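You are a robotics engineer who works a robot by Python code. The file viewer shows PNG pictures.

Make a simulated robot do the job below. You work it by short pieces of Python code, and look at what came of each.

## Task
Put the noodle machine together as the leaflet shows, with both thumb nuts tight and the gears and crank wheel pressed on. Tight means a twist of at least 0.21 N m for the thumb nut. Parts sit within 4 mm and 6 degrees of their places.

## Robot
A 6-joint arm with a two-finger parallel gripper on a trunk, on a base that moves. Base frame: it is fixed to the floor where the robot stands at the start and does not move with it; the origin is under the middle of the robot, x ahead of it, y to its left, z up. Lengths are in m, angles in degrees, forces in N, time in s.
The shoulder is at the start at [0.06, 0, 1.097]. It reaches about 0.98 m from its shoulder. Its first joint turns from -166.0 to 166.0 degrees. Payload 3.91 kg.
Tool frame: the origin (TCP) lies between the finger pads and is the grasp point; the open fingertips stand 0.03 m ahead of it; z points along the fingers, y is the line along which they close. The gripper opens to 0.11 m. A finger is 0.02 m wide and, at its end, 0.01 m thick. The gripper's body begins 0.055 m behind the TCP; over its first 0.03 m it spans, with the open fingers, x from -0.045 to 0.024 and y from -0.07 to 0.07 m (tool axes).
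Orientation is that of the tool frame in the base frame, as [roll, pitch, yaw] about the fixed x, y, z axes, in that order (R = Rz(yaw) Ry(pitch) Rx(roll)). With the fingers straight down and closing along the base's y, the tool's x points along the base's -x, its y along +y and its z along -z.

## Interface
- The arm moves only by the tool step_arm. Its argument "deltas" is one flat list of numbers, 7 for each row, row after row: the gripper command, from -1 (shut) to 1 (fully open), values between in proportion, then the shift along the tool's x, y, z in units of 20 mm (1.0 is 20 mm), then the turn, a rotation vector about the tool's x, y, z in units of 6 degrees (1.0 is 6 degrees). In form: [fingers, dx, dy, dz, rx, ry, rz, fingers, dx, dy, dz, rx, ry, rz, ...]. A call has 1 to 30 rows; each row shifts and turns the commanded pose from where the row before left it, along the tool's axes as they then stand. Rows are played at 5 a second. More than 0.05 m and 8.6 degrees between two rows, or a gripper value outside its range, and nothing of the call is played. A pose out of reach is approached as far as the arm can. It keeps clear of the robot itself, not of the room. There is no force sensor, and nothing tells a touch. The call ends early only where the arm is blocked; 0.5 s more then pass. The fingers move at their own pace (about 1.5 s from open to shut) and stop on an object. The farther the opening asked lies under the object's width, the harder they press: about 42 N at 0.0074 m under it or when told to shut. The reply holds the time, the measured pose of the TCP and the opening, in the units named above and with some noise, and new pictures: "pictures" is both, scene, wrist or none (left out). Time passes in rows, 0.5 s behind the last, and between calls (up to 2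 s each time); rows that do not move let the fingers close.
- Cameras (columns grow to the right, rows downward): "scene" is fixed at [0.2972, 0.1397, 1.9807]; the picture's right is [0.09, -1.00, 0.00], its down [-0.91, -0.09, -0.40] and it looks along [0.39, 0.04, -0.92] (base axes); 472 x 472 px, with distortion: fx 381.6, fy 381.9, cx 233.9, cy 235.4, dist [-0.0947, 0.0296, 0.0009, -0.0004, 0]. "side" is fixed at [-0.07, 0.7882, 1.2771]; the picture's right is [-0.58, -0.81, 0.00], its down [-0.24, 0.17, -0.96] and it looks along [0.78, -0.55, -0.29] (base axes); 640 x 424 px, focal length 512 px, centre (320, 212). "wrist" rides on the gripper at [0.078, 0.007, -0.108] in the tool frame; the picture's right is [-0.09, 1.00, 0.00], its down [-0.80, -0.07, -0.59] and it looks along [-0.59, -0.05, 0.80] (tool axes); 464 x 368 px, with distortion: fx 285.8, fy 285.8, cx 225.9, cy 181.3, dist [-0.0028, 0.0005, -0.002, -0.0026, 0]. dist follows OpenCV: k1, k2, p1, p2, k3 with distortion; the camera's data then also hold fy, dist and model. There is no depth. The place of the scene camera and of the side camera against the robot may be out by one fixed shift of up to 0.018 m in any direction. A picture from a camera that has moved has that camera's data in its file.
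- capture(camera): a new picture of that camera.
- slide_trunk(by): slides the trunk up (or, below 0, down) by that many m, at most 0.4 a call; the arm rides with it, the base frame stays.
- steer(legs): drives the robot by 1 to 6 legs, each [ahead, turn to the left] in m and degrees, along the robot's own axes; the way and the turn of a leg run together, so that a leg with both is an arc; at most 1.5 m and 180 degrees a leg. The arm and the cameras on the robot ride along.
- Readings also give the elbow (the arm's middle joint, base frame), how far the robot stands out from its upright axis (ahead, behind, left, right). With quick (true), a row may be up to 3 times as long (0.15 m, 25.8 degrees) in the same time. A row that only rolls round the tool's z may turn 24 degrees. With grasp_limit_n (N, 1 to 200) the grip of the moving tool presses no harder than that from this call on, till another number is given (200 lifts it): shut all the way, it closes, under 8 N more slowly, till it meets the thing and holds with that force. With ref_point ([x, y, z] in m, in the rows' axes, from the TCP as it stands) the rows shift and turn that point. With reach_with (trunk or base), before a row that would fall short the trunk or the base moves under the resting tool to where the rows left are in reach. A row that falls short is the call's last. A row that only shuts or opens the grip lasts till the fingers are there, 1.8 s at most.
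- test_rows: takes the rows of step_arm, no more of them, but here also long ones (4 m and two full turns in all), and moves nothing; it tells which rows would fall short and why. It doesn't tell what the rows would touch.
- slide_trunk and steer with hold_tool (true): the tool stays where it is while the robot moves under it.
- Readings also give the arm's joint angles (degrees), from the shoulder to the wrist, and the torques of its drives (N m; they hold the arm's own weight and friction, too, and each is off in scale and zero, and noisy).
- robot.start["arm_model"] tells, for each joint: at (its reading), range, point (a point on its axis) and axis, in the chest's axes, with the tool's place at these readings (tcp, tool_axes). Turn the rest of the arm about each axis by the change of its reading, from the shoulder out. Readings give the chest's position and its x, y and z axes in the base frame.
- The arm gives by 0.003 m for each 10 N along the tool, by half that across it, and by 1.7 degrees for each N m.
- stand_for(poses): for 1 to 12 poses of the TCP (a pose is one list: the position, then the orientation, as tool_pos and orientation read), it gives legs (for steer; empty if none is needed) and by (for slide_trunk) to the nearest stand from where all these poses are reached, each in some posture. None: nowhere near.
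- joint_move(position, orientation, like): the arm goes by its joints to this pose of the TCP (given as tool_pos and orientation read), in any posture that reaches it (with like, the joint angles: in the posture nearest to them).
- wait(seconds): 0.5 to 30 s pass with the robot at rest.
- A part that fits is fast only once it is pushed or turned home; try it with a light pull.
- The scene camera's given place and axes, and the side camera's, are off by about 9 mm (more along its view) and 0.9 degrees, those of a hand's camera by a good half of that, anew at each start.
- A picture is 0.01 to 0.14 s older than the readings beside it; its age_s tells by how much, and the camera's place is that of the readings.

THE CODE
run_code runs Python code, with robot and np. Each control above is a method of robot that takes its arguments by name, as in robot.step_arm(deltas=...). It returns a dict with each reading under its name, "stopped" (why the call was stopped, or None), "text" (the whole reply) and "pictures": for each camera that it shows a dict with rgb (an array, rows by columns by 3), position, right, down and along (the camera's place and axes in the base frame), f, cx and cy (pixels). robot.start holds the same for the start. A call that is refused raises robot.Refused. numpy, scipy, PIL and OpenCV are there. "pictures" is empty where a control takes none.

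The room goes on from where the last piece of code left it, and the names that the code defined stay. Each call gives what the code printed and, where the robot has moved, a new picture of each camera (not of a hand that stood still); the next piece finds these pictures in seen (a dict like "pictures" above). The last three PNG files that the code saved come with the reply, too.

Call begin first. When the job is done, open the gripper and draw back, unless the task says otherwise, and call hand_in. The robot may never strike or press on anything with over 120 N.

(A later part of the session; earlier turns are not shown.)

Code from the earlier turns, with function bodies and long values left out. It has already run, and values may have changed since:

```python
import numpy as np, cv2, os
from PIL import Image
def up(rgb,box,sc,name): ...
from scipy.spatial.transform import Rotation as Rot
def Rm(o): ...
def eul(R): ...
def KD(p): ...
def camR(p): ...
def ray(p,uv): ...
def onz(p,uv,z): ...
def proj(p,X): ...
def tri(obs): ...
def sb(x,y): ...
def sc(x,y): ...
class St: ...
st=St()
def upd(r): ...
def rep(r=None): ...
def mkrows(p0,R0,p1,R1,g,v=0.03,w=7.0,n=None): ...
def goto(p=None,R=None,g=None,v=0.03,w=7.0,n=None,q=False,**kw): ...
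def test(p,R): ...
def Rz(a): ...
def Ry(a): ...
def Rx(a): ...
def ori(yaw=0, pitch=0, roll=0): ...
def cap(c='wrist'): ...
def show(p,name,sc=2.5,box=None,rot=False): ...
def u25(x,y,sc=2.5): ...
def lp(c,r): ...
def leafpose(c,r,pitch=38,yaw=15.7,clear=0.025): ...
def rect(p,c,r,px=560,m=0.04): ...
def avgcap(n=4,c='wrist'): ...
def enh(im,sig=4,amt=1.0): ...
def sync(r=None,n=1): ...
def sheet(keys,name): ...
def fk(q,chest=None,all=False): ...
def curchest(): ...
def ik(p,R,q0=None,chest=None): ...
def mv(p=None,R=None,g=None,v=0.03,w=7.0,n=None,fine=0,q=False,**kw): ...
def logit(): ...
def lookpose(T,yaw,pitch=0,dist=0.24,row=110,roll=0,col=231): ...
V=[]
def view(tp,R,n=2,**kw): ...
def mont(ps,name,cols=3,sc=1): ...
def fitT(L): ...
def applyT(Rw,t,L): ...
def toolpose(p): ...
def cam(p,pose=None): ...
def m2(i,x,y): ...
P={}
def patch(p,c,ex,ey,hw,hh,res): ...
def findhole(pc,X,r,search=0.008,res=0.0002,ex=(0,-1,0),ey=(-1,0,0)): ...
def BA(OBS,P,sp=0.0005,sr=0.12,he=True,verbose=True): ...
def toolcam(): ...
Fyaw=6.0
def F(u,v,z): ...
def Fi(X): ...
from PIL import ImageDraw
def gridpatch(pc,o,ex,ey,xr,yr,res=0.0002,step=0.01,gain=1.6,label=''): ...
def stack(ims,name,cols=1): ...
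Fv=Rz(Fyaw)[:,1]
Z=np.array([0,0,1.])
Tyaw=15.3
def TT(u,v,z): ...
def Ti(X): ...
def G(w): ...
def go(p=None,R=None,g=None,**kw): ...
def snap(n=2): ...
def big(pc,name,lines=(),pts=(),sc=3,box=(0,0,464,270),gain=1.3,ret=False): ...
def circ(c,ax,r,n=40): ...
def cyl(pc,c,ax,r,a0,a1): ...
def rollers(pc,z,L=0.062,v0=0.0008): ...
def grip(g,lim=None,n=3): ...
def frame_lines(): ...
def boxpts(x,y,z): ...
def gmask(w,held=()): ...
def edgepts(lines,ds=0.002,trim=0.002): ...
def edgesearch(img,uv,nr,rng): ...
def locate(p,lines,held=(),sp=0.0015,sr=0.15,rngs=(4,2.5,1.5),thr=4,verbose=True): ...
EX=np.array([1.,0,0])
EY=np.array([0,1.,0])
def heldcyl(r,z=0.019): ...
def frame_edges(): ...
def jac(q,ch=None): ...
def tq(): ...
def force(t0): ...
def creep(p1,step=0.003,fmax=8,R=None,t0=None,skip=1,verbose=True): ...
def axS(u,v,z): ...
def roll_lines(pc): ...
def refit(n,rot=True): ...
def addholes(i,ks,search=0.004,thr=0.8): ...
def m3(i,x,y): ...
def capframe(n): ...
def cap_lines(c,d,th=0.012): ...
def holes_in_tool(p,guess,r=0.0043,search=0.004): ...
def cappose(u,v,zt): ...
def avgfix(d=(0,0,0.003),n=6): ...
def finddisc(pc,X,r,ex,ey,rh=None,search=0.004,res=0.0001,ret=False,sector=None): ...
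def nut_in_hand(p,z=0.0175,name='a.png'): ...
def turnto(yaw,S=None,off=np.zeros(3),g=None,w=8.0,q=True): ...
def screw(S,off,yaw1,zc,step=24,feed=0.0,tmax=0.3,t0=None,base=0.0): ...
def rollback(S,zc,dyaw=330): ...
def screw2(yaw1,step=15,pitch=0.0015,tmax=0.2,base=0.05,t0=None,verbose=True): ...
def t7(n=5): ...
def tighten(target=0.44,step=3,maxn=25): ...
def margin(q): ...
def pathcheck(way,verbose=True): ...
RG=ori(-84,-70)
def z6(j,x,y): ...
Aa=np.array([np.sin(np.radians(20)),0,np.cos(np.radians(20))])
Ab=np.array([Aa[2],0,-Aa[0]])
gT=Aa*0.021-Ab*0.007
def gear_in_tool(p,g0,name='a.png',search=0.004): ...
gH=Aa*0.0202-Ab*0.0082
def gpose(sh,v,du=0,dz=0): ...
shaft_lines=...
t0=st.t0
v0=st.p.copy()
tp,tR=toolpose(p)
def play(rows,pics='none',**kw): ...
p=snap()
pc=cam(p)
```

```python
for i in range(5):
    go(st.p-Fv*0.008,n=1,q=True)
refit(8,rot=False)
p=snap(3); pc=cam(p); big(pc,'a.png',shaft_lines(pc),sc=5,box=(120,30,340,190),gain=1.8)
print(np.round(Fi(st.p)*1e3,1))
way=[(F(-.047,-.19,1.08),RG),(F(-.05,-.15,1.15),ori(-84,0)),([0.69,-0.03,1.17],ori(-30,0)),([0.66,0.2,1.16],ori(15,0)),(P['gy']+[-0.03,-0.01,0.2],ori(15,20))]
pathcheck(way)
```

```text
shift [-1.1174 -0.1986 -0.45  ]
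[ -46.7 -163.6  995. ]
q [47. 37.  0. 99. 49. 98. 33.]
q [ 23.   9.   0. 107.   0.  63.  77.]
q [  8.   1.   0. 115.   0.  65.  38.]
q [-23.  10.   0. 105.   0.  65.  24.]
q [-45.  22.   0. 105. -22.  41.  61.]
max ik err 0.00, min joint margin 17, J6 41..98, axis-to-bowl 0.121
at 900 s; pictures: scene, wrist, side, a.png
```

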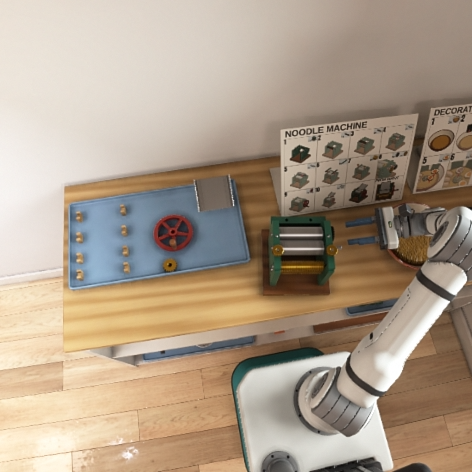

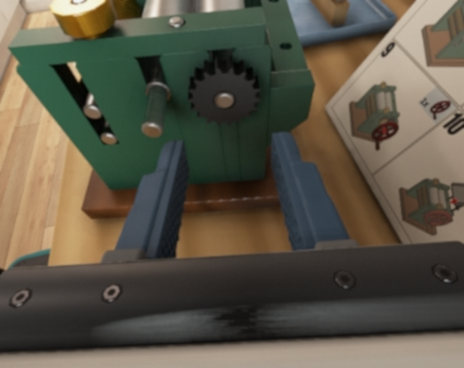

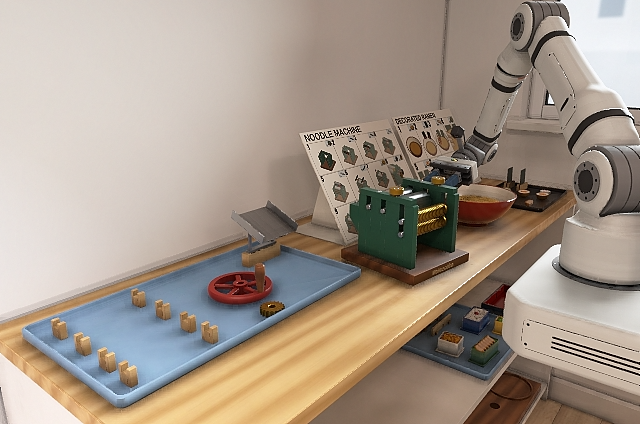

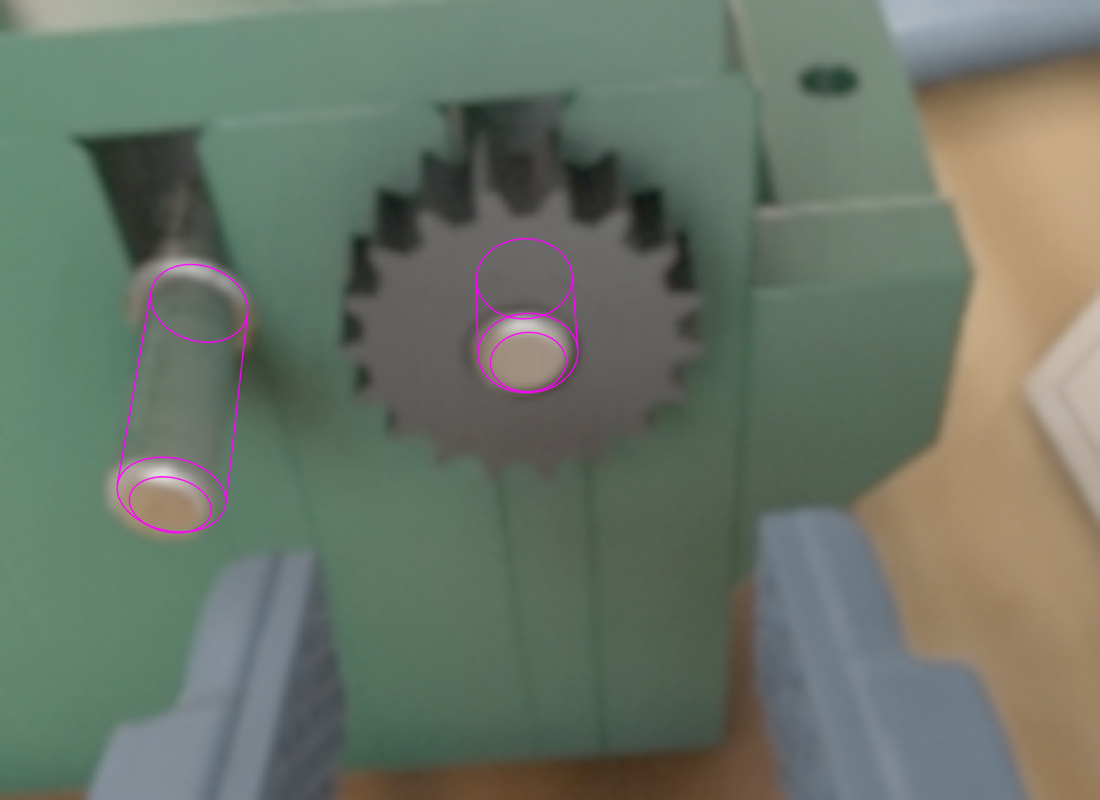

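```python
for p_,R_ in way[:4]:
    go(p_,R_,g=G(0.055),q=True)
RB=ori(Tyaw,20); print(Tyaw)
tp=P['gy']+[0,0,0.10]-RB@gT
pathcheck([(tp,RB),(P['gy']-RB@gT,RB)])
go(tp+[0,0,0.04],RB)
for i in range(4): go(tp+[0,0,0.03-0.01*i],n=1,q=True)
refit(5,rot=False)
p=snap(3); pc=cam(p); big(pc,'a.png',[circ(P['gy'],Z,.0062),circ(P['gy'],Z,.022),circ(P['htop'],Z,.011),circ(P['hub'],Z,.014)],sc=3)
```

```text
15.3
q [-43.  31.   0. 105. -26.  32.  65.]
q [-43.  41.   0. 107. -39.  22.  79.]
max ik err 0.00, min joint margin 39, J6 22..60, axis-to-bowl 0.553
t 909.5 pos [0.6341, 0.3775, 1.0322] ori [179.8, 20.1, -164.5] w 0.0553 err mm [-2.   0.3  0.9] deg [ 0.2 -0.   0.3] stop None
shift [-0.8342  1.0049  0.7198]
at 913 s; pictures: scene, wrist, side, a.png
```

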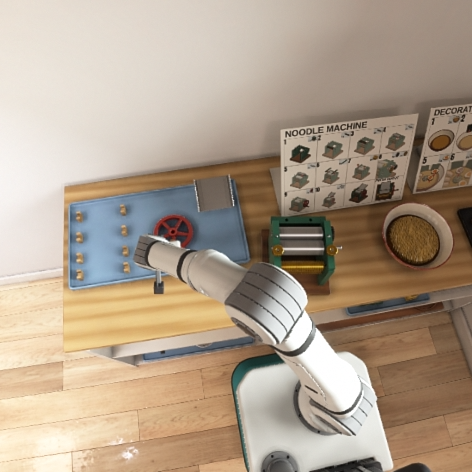

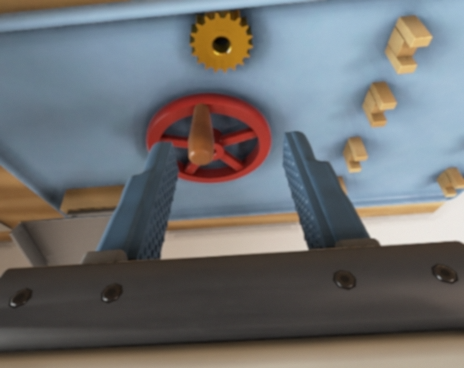

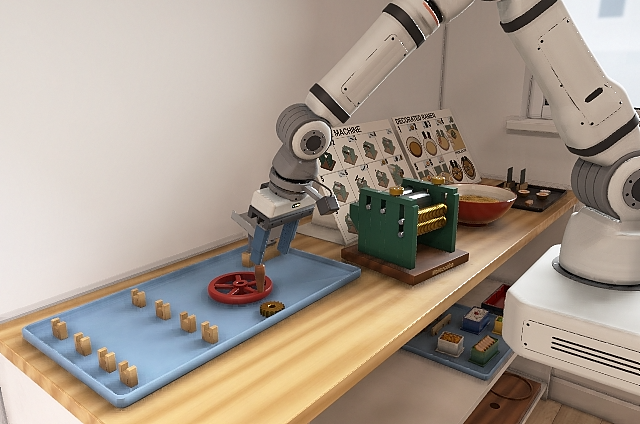

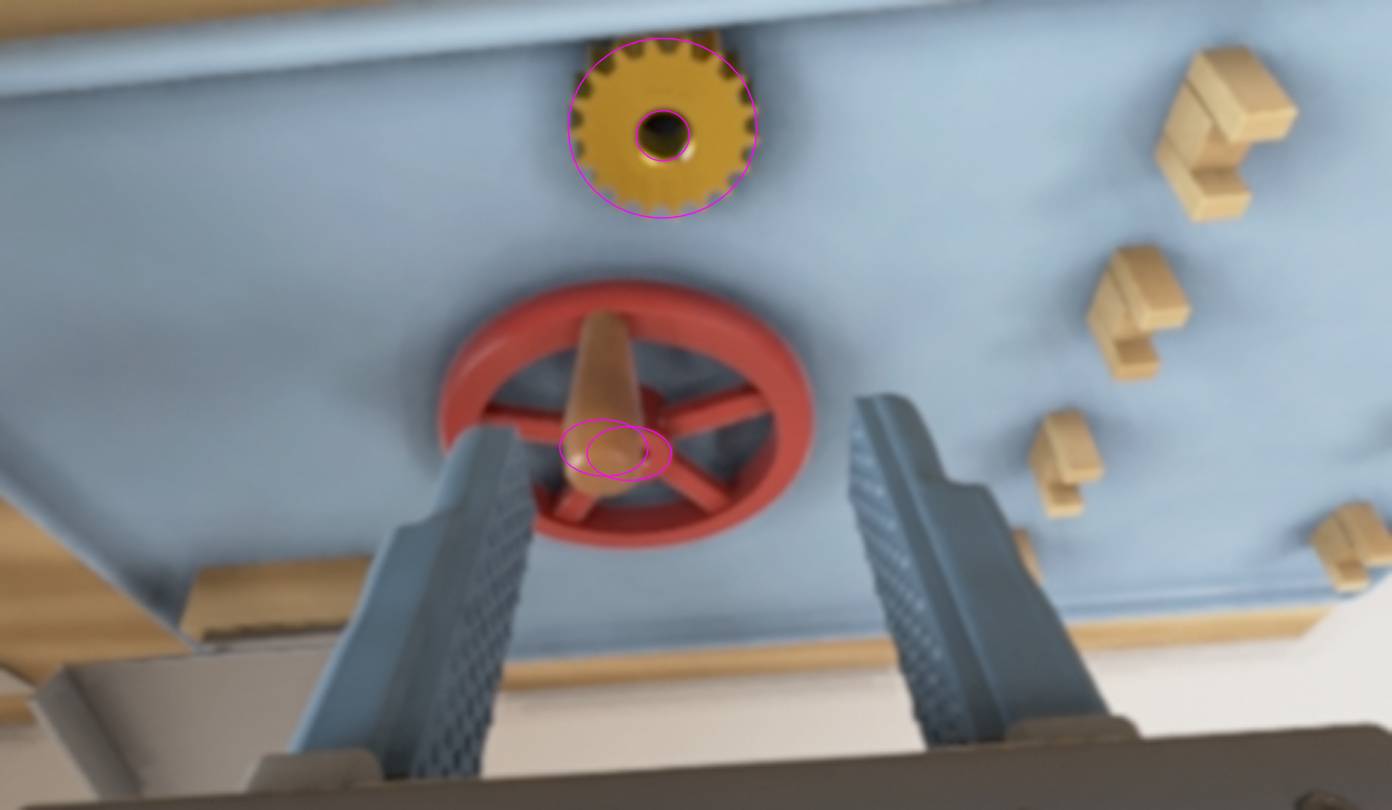

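```python
h,s_=findhole(pc,P['gy'],0.0062,search=0.004); print(np.round((h-P['gy'])*1e3,2),s_)
for hh in(0.08,0.06,0.045,0.035,0.025):
    go(P['gy']+[0,0,hh]-RB@gT,RB,q=True)
refit(5,rot=False)
p=snap(3); pc=cam(p); big(pc,'a.png',[circ(P['gy'],Z,.0062),circ(P['gy'],Z,.022)],sc=5,box=(120,40,340,200))
h,s_=findhole(pc,P['gy'],0.0062,search=0.004); print(np.round((h-P['gy'])*1e3,2),s_)
print(finddisc(pc,P['gy'],0.0063,EX,EY))
```

```text
[-0.66  0.14  0.  ] 0.9746861
shift [-0.0942 -0.6351  1.3798]
[-1.26 -0.26  0.  ] 0.96934277
(array([0.6417, 0.3791, 0.8703]), np.float64(0.0061137970348164065), 90, 0.22296822710536612)
at 916 s; pictures: scene, wrist, side, a.png
```

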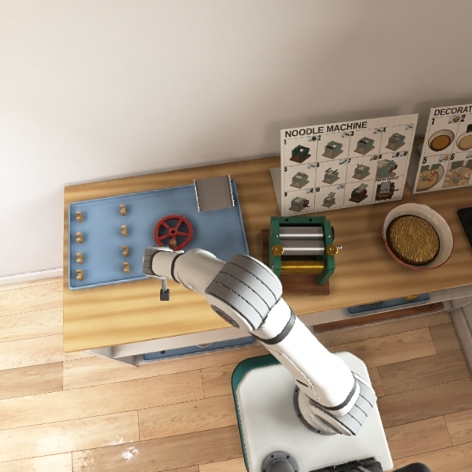

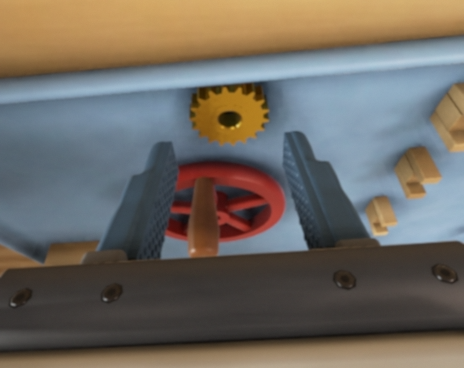

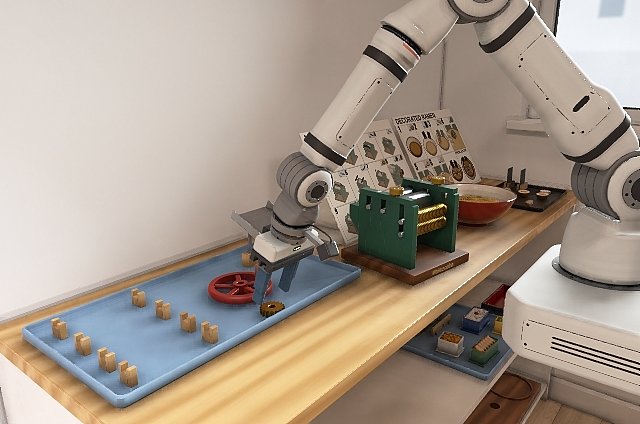

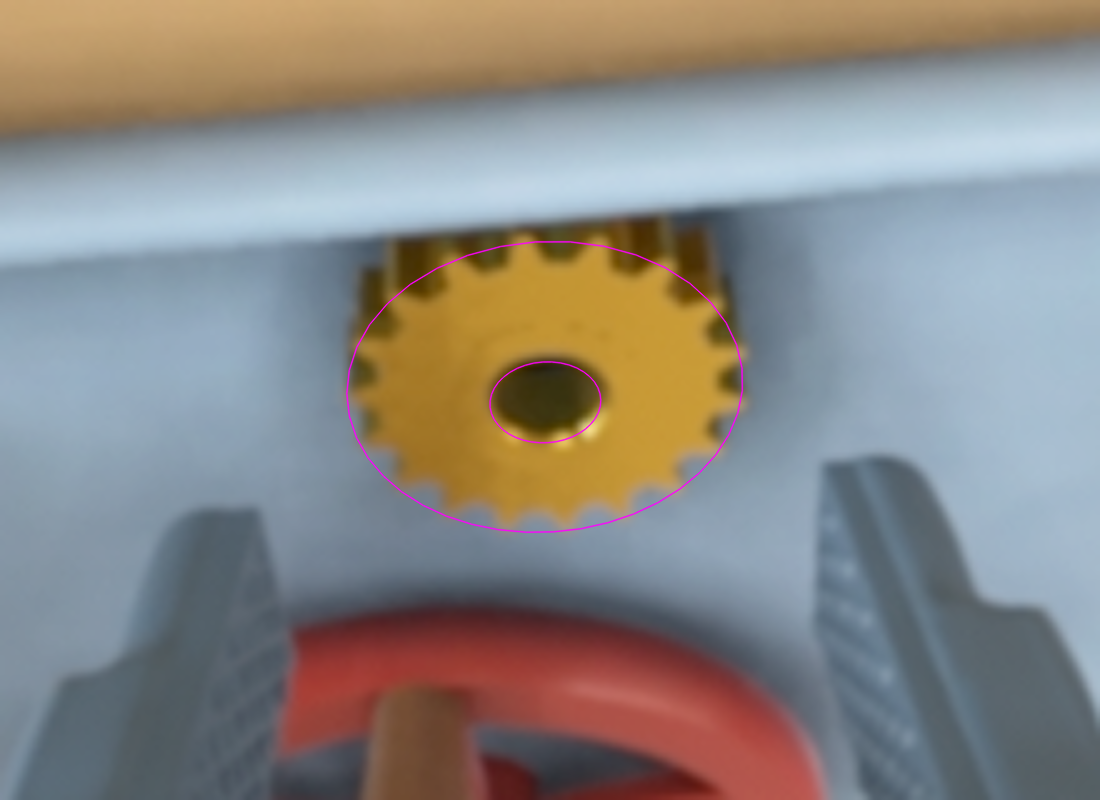

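```python
Gy=P['gy']+[-0.0007,0,0]
ok=creep(Gy-RB@gT,step=0.0036,fmax=7)
print(ok)
p=snap(2); h=gear_in_tool(p,gT,'a.png')
```

```text
cmd [-106.6  381.2  914.4] meas-cmd [ 1.  -0.3 -0.6] F [0. 0. 0.] M [0. 0. 0.] w 0.0553
cmd [-106.7  381.3  911.1] meas-cmd [-0.8 -0.6 -0.2] F [-0.  -0.6 -0.7] M [ 0.12 -0.13  0.03] w 0.0553
cmd [-106.7  381.4  907.8] meas-cmd [-0.6 -0.3 -1. ] F [-0.4 -0.7  0.6] M [ 0.1  -0.08  0.05] w 0.0553
cmd [-106.8  381.5  904.5] meas-cmd [-0.2 -0.2 -1.4] F [ 0.1 -0.1 -0.7] M [ 0.07 -0.12  0.03] w 0.0553
cmd [-106.9  381.6  901.2] meas-cmd [ 1.2 -0.5 -2. ] F [-0.4 -0.7 -0.1] M [ 0.17 -0.1   0.06] w 0.0553
cmd [-106.9  381.6  897.9] meas-cmd [ 2.  -1.4 -1.7] F [-0.9 -0.5  0.3] M [ 0.12 -0.05  0.09] w 0.0553
cmd [-107.   381.7  894.6] meas-cmd [-0.1  0.6 -1. ] F [-0.8 -1.1 -0.3] M [ 0.21 -0.18  0.09] w 0.0553
cmd [-107.1  381.8  891.3] meas-cmd [-0.2 -0.3 -0.3] F [ 0.3 -0.3 -0.8] M [ 0.03 -0.11  0.02] w 0.0553
True
hole a,b,y mm [21.   -9.04  0.16] 0.9658019
at 921 s; pictures: scene, wrist, side, a.png
```

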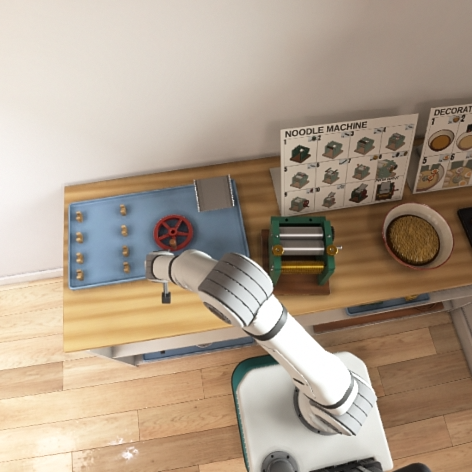

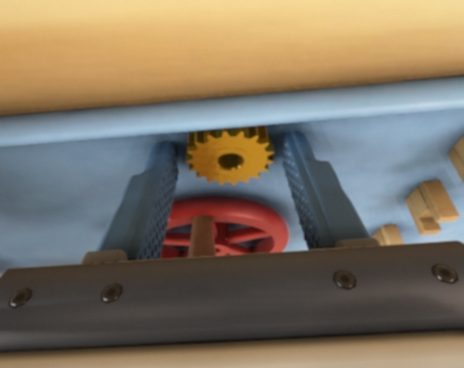

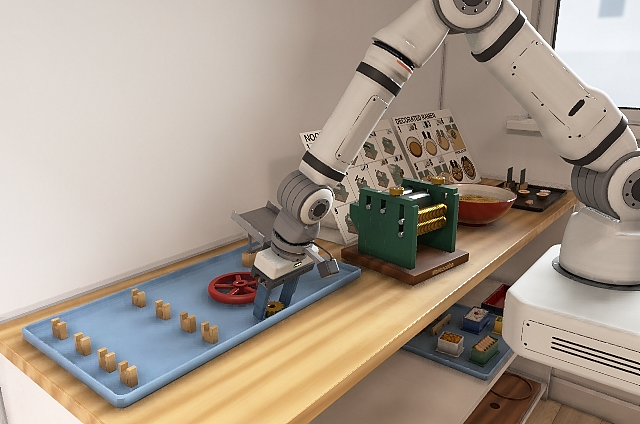

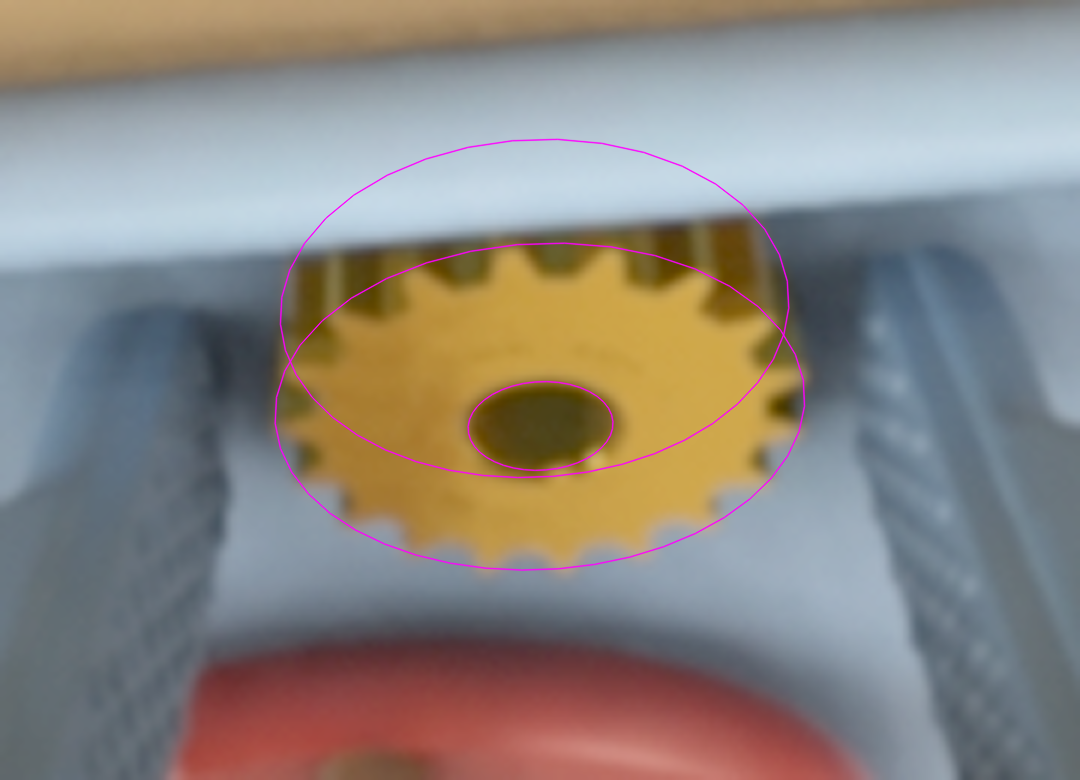

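```python
grip(-1,lim=12,n=5)
grip(-1,lim=200,n=3)
t0=tq()
for dz in(0.003,0.006,0.012,0.02):
    go(st.p+[0,0,dz],n=1,q=True); print(np.round(force(t0)[:3],1),st.last['width'])
p=snap(3); h=gear_in_tool(p,gH,'a.png')
tc=dict(toolcam(),rgb=p['rgb']); print(finddisc(tc,h,0.0063,Ab,EY))
```

```text
t 923.1 pos [0.6355, 0.3771, 0.8905] ori [179.8, 20.0, -164.4] w 0.04 err mm [ 0.1 -0.1 -0.8] deg [0.2 0.1 0.4] stop None
t 923.8 pos [0.6355, 0.3771, 0.8905] ori [179.8, 20.0, -164.4] w 0.0398 err mm [ 0.1 -0.1 -0.8] deg [0.2 0.1 0.4] stop None
[ 0.2 -0.6  3.1] 0.0398
[ 0.7 -0.5  2. ] 0.0398
[1.  1.  0.7] 0.0398
[0.4 0.6 1.9] 0.0398
hole a,b,y mm [20.2  -8.54 -0.24] 0.9681565
(array([-0.0012,  0.0001,  0.0219]), np.float64(0.006517340138190832), 90, 0.23461869374864594)
at 926 s; pictures: scene, wrist, side, a.png
```

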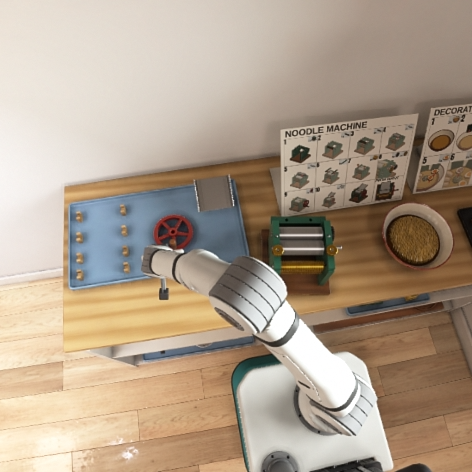

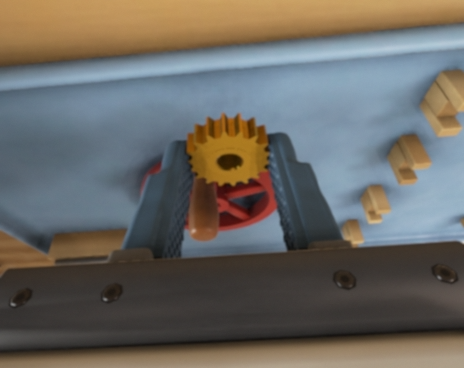

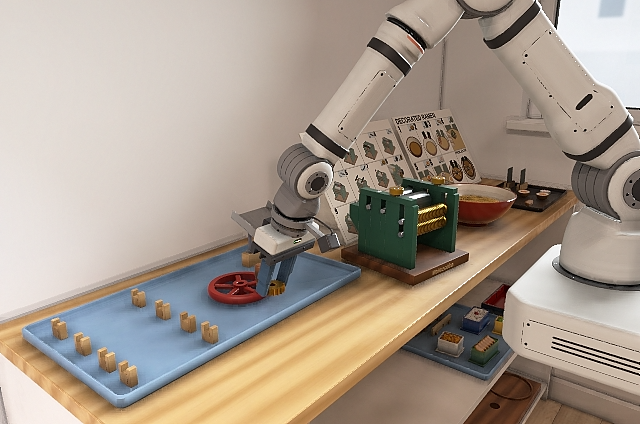

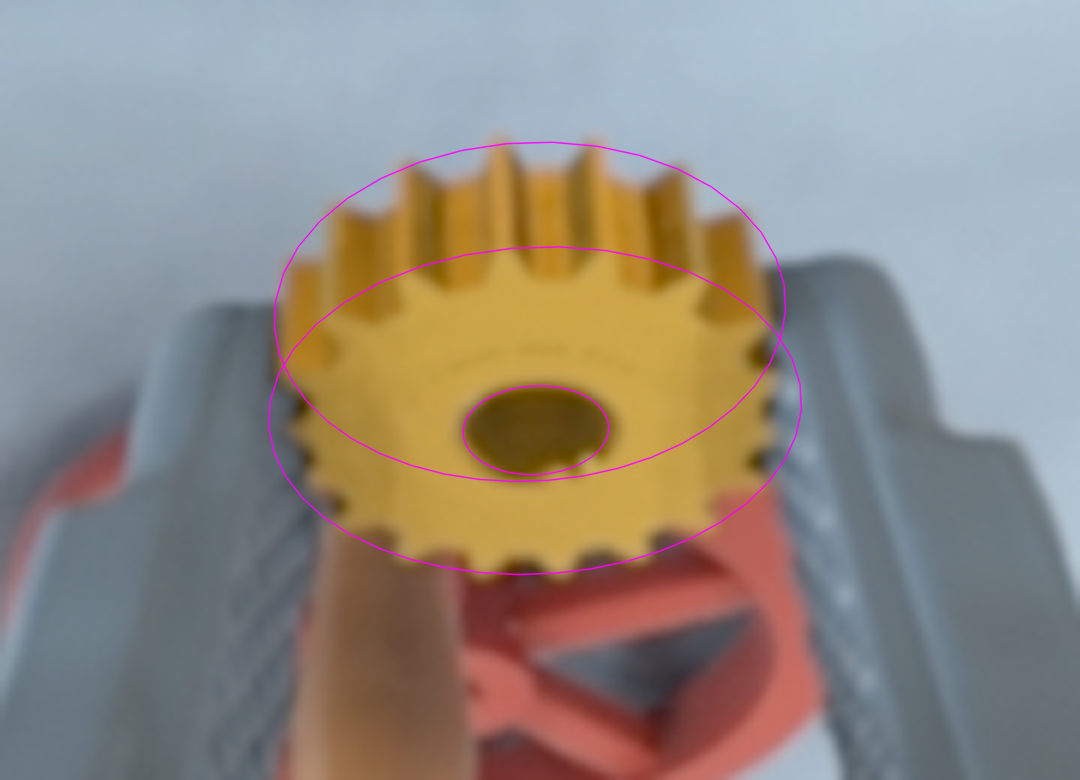

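```python
gH=Aa*0.0202-Ab*0.0085
def RGr(th): return Rot.from_rotvec(Fv*np.radians(th)).as_matrix()@RG
def gposeR(sh,v,th=0,du=0,dz=0):
    s_=Fi(P[sh]); return F(s_[0]+du,v,s_[2]+dz)-RGr(th)@gH
for th in(-55,55): print(th,'camera dir',np.round(Rz(Fyaw).T@RGr(th)@Ab,2))
way=[(st.p+[0,0,0.1],RB),([0.65,0.30,1.14],ori(15,10)),([0.66,0.15,1.17],ori(0,0)),([0.69,-0.03,1.17],ori(-30,0)),(F(-.07,-.15,1.15),ori(-84,0)),(F(-.088,-.19,1.08),RG),(gposeR('long',-.15),RG),(gposeR('long',-.11),RG)]
pathcheck(way+[(gposeR('long',-.11,-55),RGr(-55)),(gposeR('long',-.09,-55),RGr(-55))])
pathcheck(way+[(gposeR('long',-.11,55),RGr(55)),(gposeR('long',-.09,55),RGr(55))])
for p_,R_ in way[:6]: go(p_,R_,q=True)
go(gposeR('long',-.16),RG)
for v in(-.155,-.15,-.146,-.143,-.14): go(gposeR('long',v),RG,q=True)
refit(6)
go(gposeR('long',-.138),RG)
p=snap(3); h=gear_in_tool(p,gH,None); pc=cam(p); big(pc,'a.png',shaft_lines(pc),sc=5,box=(130,40,340,210),gain=1.6)
```

```text
-55 camera dir [-0.82  0.    0.57]
55 camera dir [0.82 0.   0.57]
q [-43.  27.   0. 104. -23.  37.  61.]
q [-34.  16.   0. 101.  -7.  55.  39.]
q [-18.   6.   0. 109.   0.  66.  34.]
q [  8.   1.   0. 115.   0.  65.  38.]
q [ 24.   7.   0. 111.   0.  63.  76.]
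q [ 50.  34.   0. 106.  46.  97.  30.]
q [ 48.  42.   0. 109.  47.  89.  22.]
q [ 45.  40.   0. 113.  51.  86.  22.]
q [ 50.  41.   0. 122.  65.  86. -41.]
q [ 47.  40.   0. 124.  67.  84. -42.]
max ik err 0.00, min joint margin 18, J6 29..97, axis-to-bowl 0.086
q [-43.  27.   0. 104. -23.  37.  61.]
q [-34.  16.   0. 101.  -7.  55.  39.]
q [-18.   6.   0. 109.   0.  66.  34.]
q [  8.   1.   0. 115.   0.  65.  38.]
q [ 24.   7.   0. 111.   0.  63.  76.]
q [ 50.  34.   0. 106.  46.  97.  30.]
q [ 48.  42.   0. 109.  47.  89.  22.]
q [ 45.  40.   0. 113.  51.  86.  22.]
q [ 41.  49.   0. 102.  42. 101.  76.]
q [ 39.  48.   0. 104.  44.  99.  76.]
max ik err 0.00, min joint margin 14, J6 29..101, axis-to-bowl 0.077
t 938.2 pos [0.7145, -0.1801, 0.9926] ori [-179.9, -70.1, 96.2] w 0.0398 err mm [ 1.3 -0.4 -2.7] deg [0.1 0.  0.3] stop None
rot [0.0801 0.0314 0.1455] shift [ 2.0423 -1.0598 -2.9394] rms mm [0.5949 0.4333 0.4396] deg [0.0376 0.0152 0.0751]
t 941.7 pos [0.711, -0.1575, 0.9953] ori [180.0, -70.1, 96.2] w 0.0398 err mm [0.1 0.3 0. ] deg [0.1 0.  0.2] stop None
hole a,b,y mm [20.2  -8.64 -0.24] 0.95792335
at 942 s; pictures: scene, wrist, side, a.png
```

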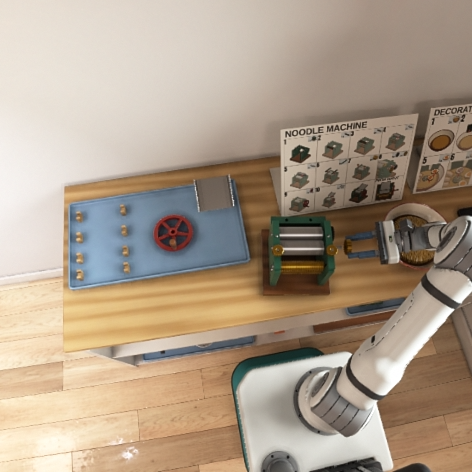

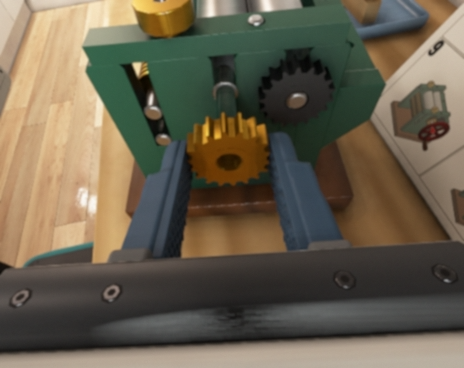

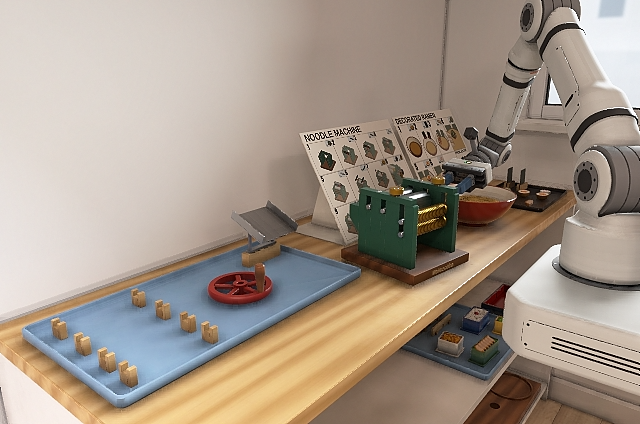

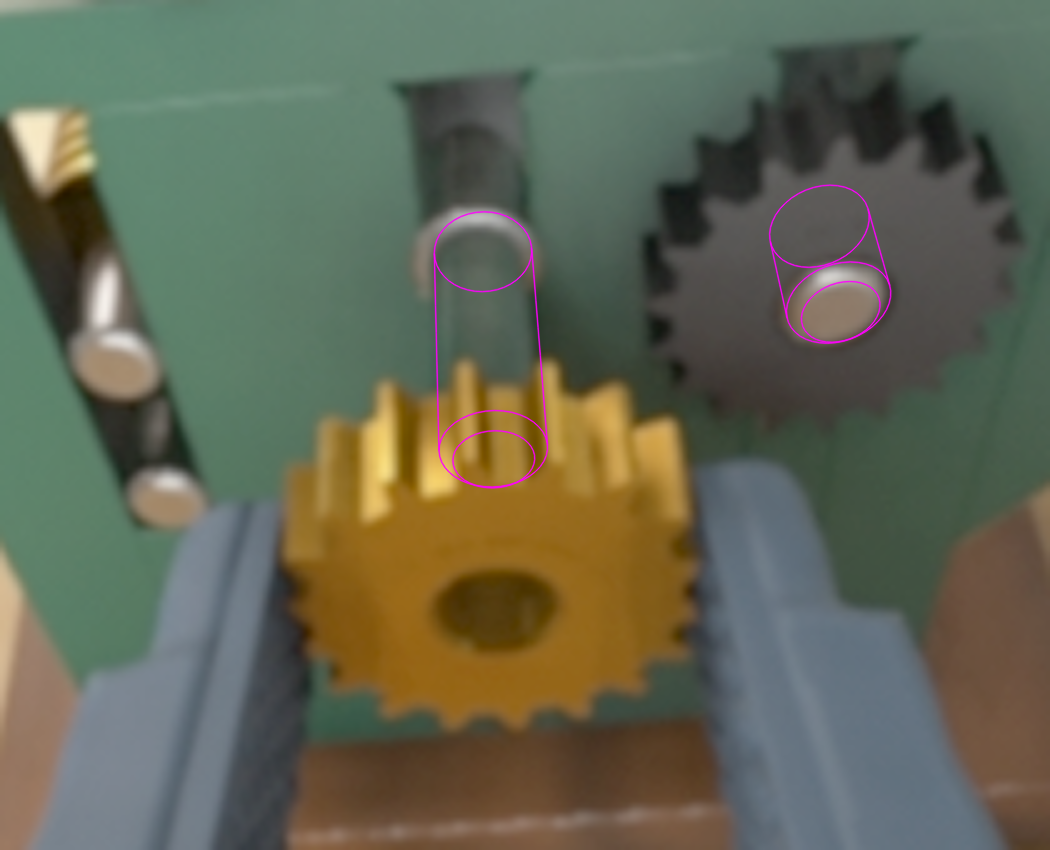

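```python
go(gposeR('long',-.135,du=-0.0005),RG,n=1)
ok=creep(gposeR('long',-.113,du=-0.0005),step=0.002,fmax=8)
print(ok)
p=snap(3); h=gear_in_tool(p,gH,None); pc=cam(p); big(pc,'a.png',shaft_lines(pc),sc=5,box=(130,40,340,210),gain=1.6)
```

```text
t 942.2 pos [0.7092, -0.1546, 0.9956] ori [-179.9, -70.1, 96.1] w 0.0398 err mm [-0.8  0.3  0.3] deg [0.1 0.  0.2] stop None
cmd [ -88.4 -153.2  995.3] meas-cmd [ 0.2  0.7 -0.7] F [0. 0. 0.] M [0. 0. 0.] w 0.0398
cmd [ -88.4 -151.2  995.3] meas-cmd [-0.8  0.4 -0.2] F [ 0.  -1.2  1. ] M [-0.05 -0.02 -0.02] w 0.0398
cmd [ -88.4 -149.2  995.3] meas-cmd [-0.3  2.   0.8] F [ 0.2 -0.4  0.7] M [-0.12  0.01  0.02] w 0.0398
cmd [ -88.4 -147.2  995.3] meas-cmd [0.1 0.  0.1] F [-0.4  0.2  0.7] M [-0.01  0.01  0.01] w 0.0398
cmd [ -88.4 -145.2  995.3] meas-cmd [ 0.1 -1.9  0. ] F [ 1.3  4.5 -0.1] M [-0.14  0.04  0.1 ] w 0.0398
cmd [ -88.4 -143.2  995.3] meas-cmd [ 0.1 -3.8  0.1] F [1.3 9.3 0.2] M [-0.02  0.04 -0.  ] w 0.0398
contact
False
hole a,b,y mm [20.2  -8.64 -0.24] 0.967483
at 945 s; pictures: scene, wrist, side, a.png
```

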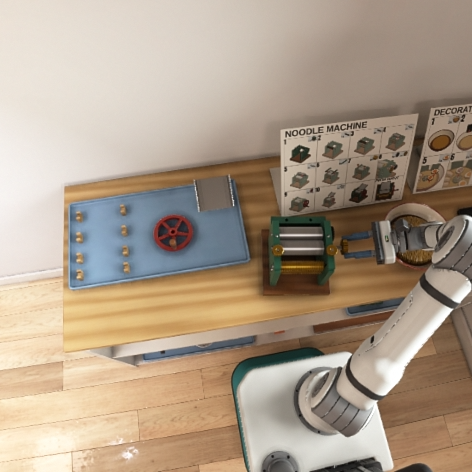

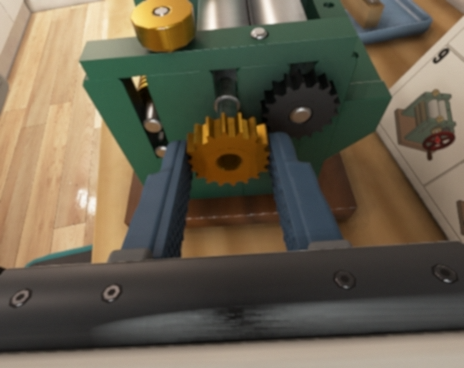

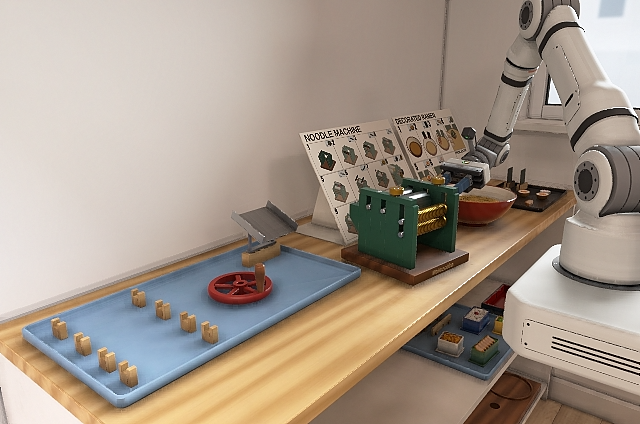

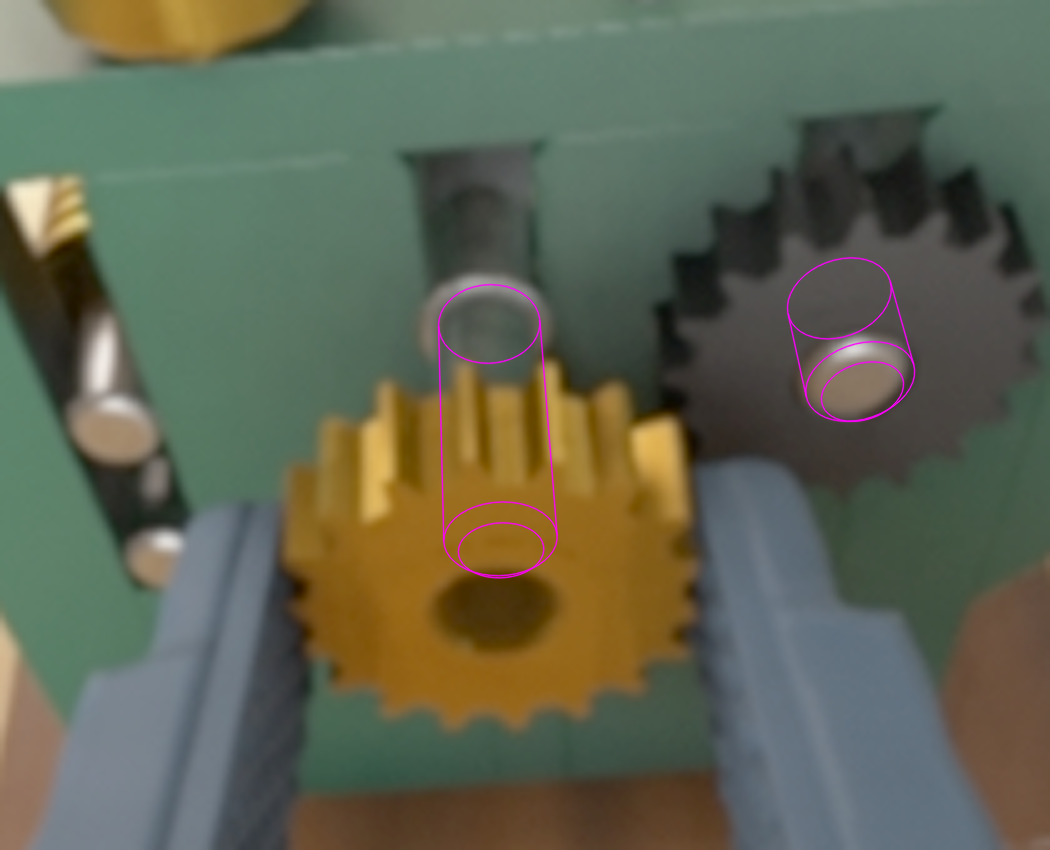

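```python
t0=st.t0
def fF(t0): 
    f=force(t0); return Rz(Fyaw).T@f[:3]
found=None
pts=[(0,0)]+[(r_*np.cos(a),r_*np.sin(a)) for r_,n_ in((0.0009,6),(0.0017,10)) for a in np.pi/2+np.arange(n_)*2*np.pi/n_]
for du,dz in pts:
    goto(gposeR('long',-.124,du=-0.0005+du,dz=dz),RG,n=1,q=True); f=fF(t0)
    print(np.round([du*1e3,dz*1e3],1),'F',np.round(f,1),'lag',np.round((Fi(st.mp)-Fi(st.p))*1e3,1))
    if f[1]<3: found=(du,dz); break
print(found)
```

```text
[0. 0.] F [-1.8  5.2  0.5] lag [ 0.2 -2.8  0.1]
[0.  0.9] F [1.3 7.  3.4] lag [ 0.2 -2.8 -0.8]
[-0.8  0.5] F [-1.9  2.9  2.4] lag [ 1.3 -2.7  0.1]
(np.float64(-0.0007794228634059946), np.float64(0.0004500000000000003))
at 946 s; pictures: scene, wrist, side
```

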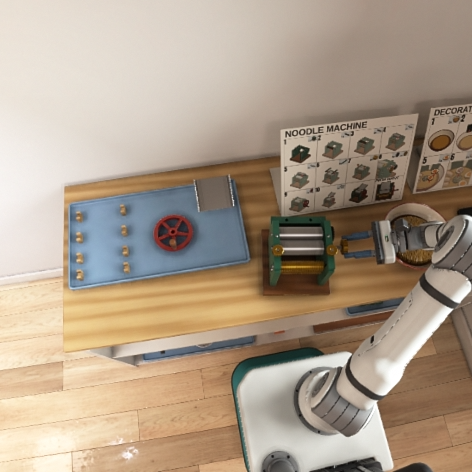

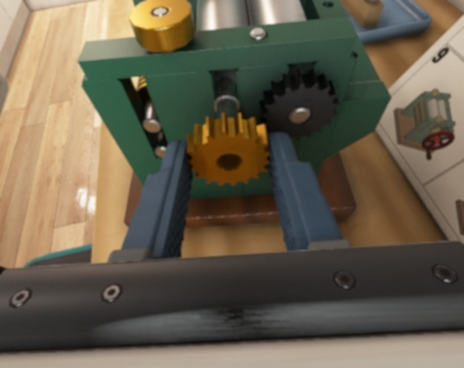

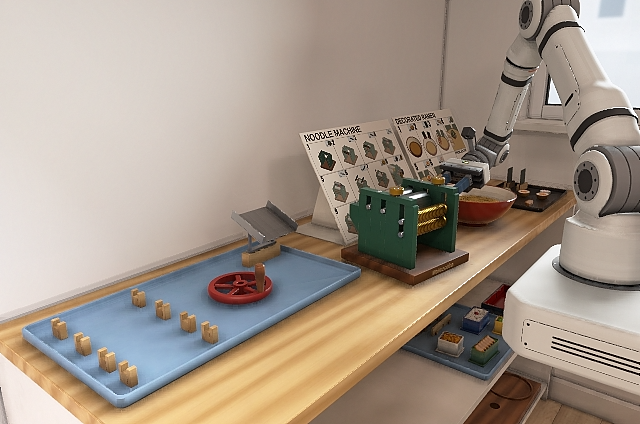

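```python
found=None
pts=[(r_*np.cos(a),r_*np.sin(a)) for r_,n_,a0 in((0.001,6,210),(0.002,10,180)) for a in np.radians(a0)+np.arange(n_)*2*np.pi/n_]
for du,dz in pts:
    goto(gposeR('long',-.1235,du=-0.0005+du,dz=dz),RG,n=1,q=True); f=fF(t0)
    fp=fk(st.last['joint angles'])[0]
    lag=(Fi(st.mp)-Fi(st.p))*1e3
    print(np.round([du*1e3,dz*1e3],1),'F',np.round(f,1),'lag',np.round(lag,1),'fk',np.round(Fi(fp)*1e3,1))
    if f[1]<3 and lag[1]>-1.5: found=(du,dz); break
print(found)
p=snap(3); h=gear_in_tool(p,gH,None); pc=cam(p); big(pc,'a.png',shaft_lines(pc),sc=5,box=(130,40,340,210),gain=1.6)
```

```text
[-0.9 -0.5] F [-1.   4.6 -3.1] lag [ 1.3 -3.2  0.8] fk [ -88.2 -147.1  996.4]
[-0. -1.] F [ 0.2  5.2 -2.3] lag [ 0.3 -3.2  0.9] fk [ -88.6 -146.8  996. ]
[ 0.9 -0.5] F [ 2.2  5.9 -0.4] lag [-0.4 -3.2  0.4] fk [ -89.  -146.9  995.9]
[0.9 0.5] F [ 1.3  5.4 -0.4] lag [-0.4 -3.2 -0.6] fk [ -88.3 -146.5  996. ]
[0. 1.] F [1.6 6.5 2.7] lag [ 0.6 -3.2 -1. ] fk [ -87.9 -146.8  996.3]
[-0.9  0.5] F [-1.6  6.   3.1] lag [ 2.  -1.9  2.3] fk [ -88.4 -146.7  996.3]
[-2.  0.] F [-3.4  5.1 -0.9] lag [ 3.1 -1.9  2.8] fk [ -88.  -146.2  996.4]
[-1.6 -1.2] F [-1.5  5.7 -2.1] lag [ 1.5 -2.3  1.7] fk [ -89.3 -146.3  996. ]
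[-0.6 -1.9] F [ 1.4  5.8 -2.1] lag [ 0.6 -2.3  2.3] fk [ -89.2 -146.5  995.6]
[ 0.6 -1.9] F [2.8 6.1 0. ] lag [-0.1 -2.1  1.7] fk [ -88.4 -146.9  995.5]
[ 1.6 -1.2] F [ 4.2  6.1 -0.6] lag [-1.  -2.1  1. ] fk [ -88.4 -147.   995.5]
[ 2. -0.] F [2.6 6.5 2.1] lag [-0.5 -1.8  1. ] fk [ -87.3 -146.7  996.2]
[1.6 1.2] F [1.2 6.5 3.1] lag [-0.5 -2.4 -0. ] fk [ -86.7 -146.8  996.9]
[0.6 1.9] F [-1.3  5.4  3.3] lag [ 1.1 -2.   0.3] fk [ -87.2 -146.3  997.5]
[-0.6  1.9] F [-2.5  5.6  2. ] lag [ 1.3 -1.9  1. ] fk [ -87.9 -146.3  998. ]
[-1.6  1.2] F [-2.9  4.9 -1.1] lag [ 2.1 -2.   1.8] fk [ -87.9 -146.3  998.1]
None
hole a,b,y mm [20.2  -8.64 -0.24] 0.9676458
at 952 s; pictures: scene, wrist, side, a.png
```

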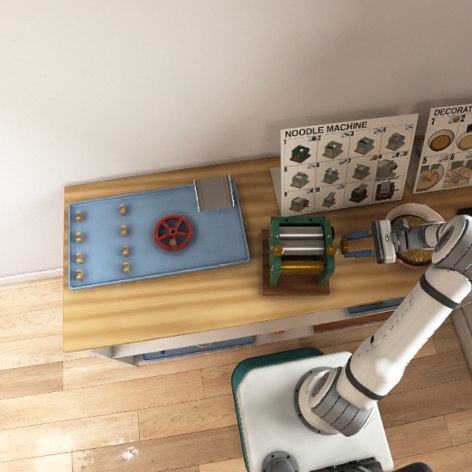

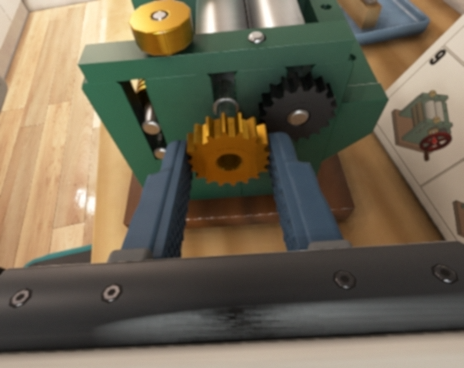

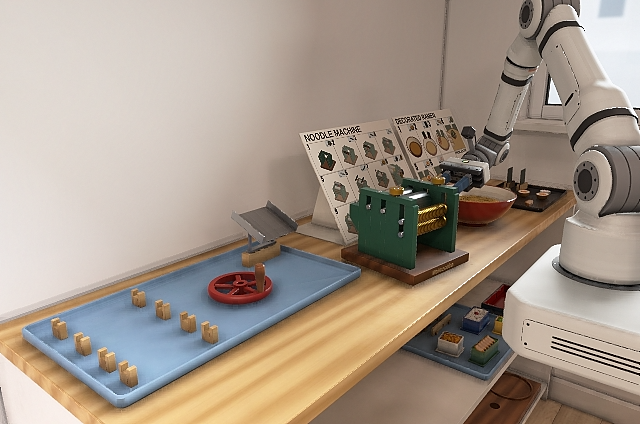

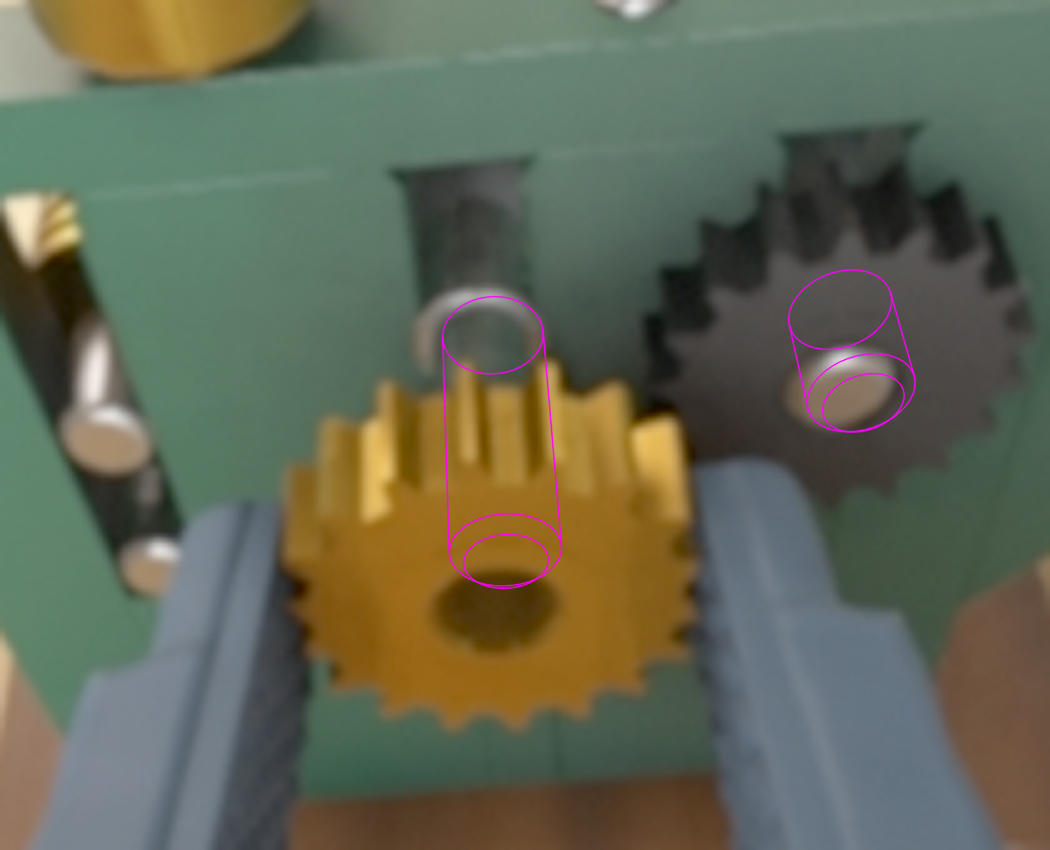

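```python
pc1=V[-2]; 
for v in(-.130,-.133,-.136,-.139,-.142,-.145,-.148): go(gposeR('long',v,du=-0.0005,dz=-0.001),RG,n=1,q=True)
refit(6)
go(gposeR('long',-.152,du=-0.0005,dz=-0.006),RG,q=True)
p=snap(4); pc=cam(p); big(pc,'a.png',shaft_lines(pc),sc=5,box=(130,40,340,210),gain=1.6)
a=big(pc,None,sc=10,box=(180,105,280,195),gain=1.6,ret=True); I=Image.fromarray(a); d=ImageDraw.Draw(I)
for x in range(180,280,10):
    for y in range(110,195,10):
        X=(x+.5-180)*10; Y=(y+.5-105)*10; d.line([(X-3,Y),(X+3,Y)],fill=(0,255,255)); d.line([(X,Y-3),(X,Y+3)],fill=(0,255,255))
    d.text(((x+.5-180)*10,0),str(x),fill=(255,255,0))
for y in range(110,195,10): d.text((0,(y+.5-105)*10),str(y),fill=(255,255,0))
I.save('b.png')
```

```text
rot [ 0.0366 -0.0248  0.1202] shift [-0.3386  0.6557  0.8939] rms mm [0.625  0.6355 0.6672] deg [0.0727 0.0207 0.035 ]
at 957 s; pictures: scene, wrist, side, a.png, b.png
```

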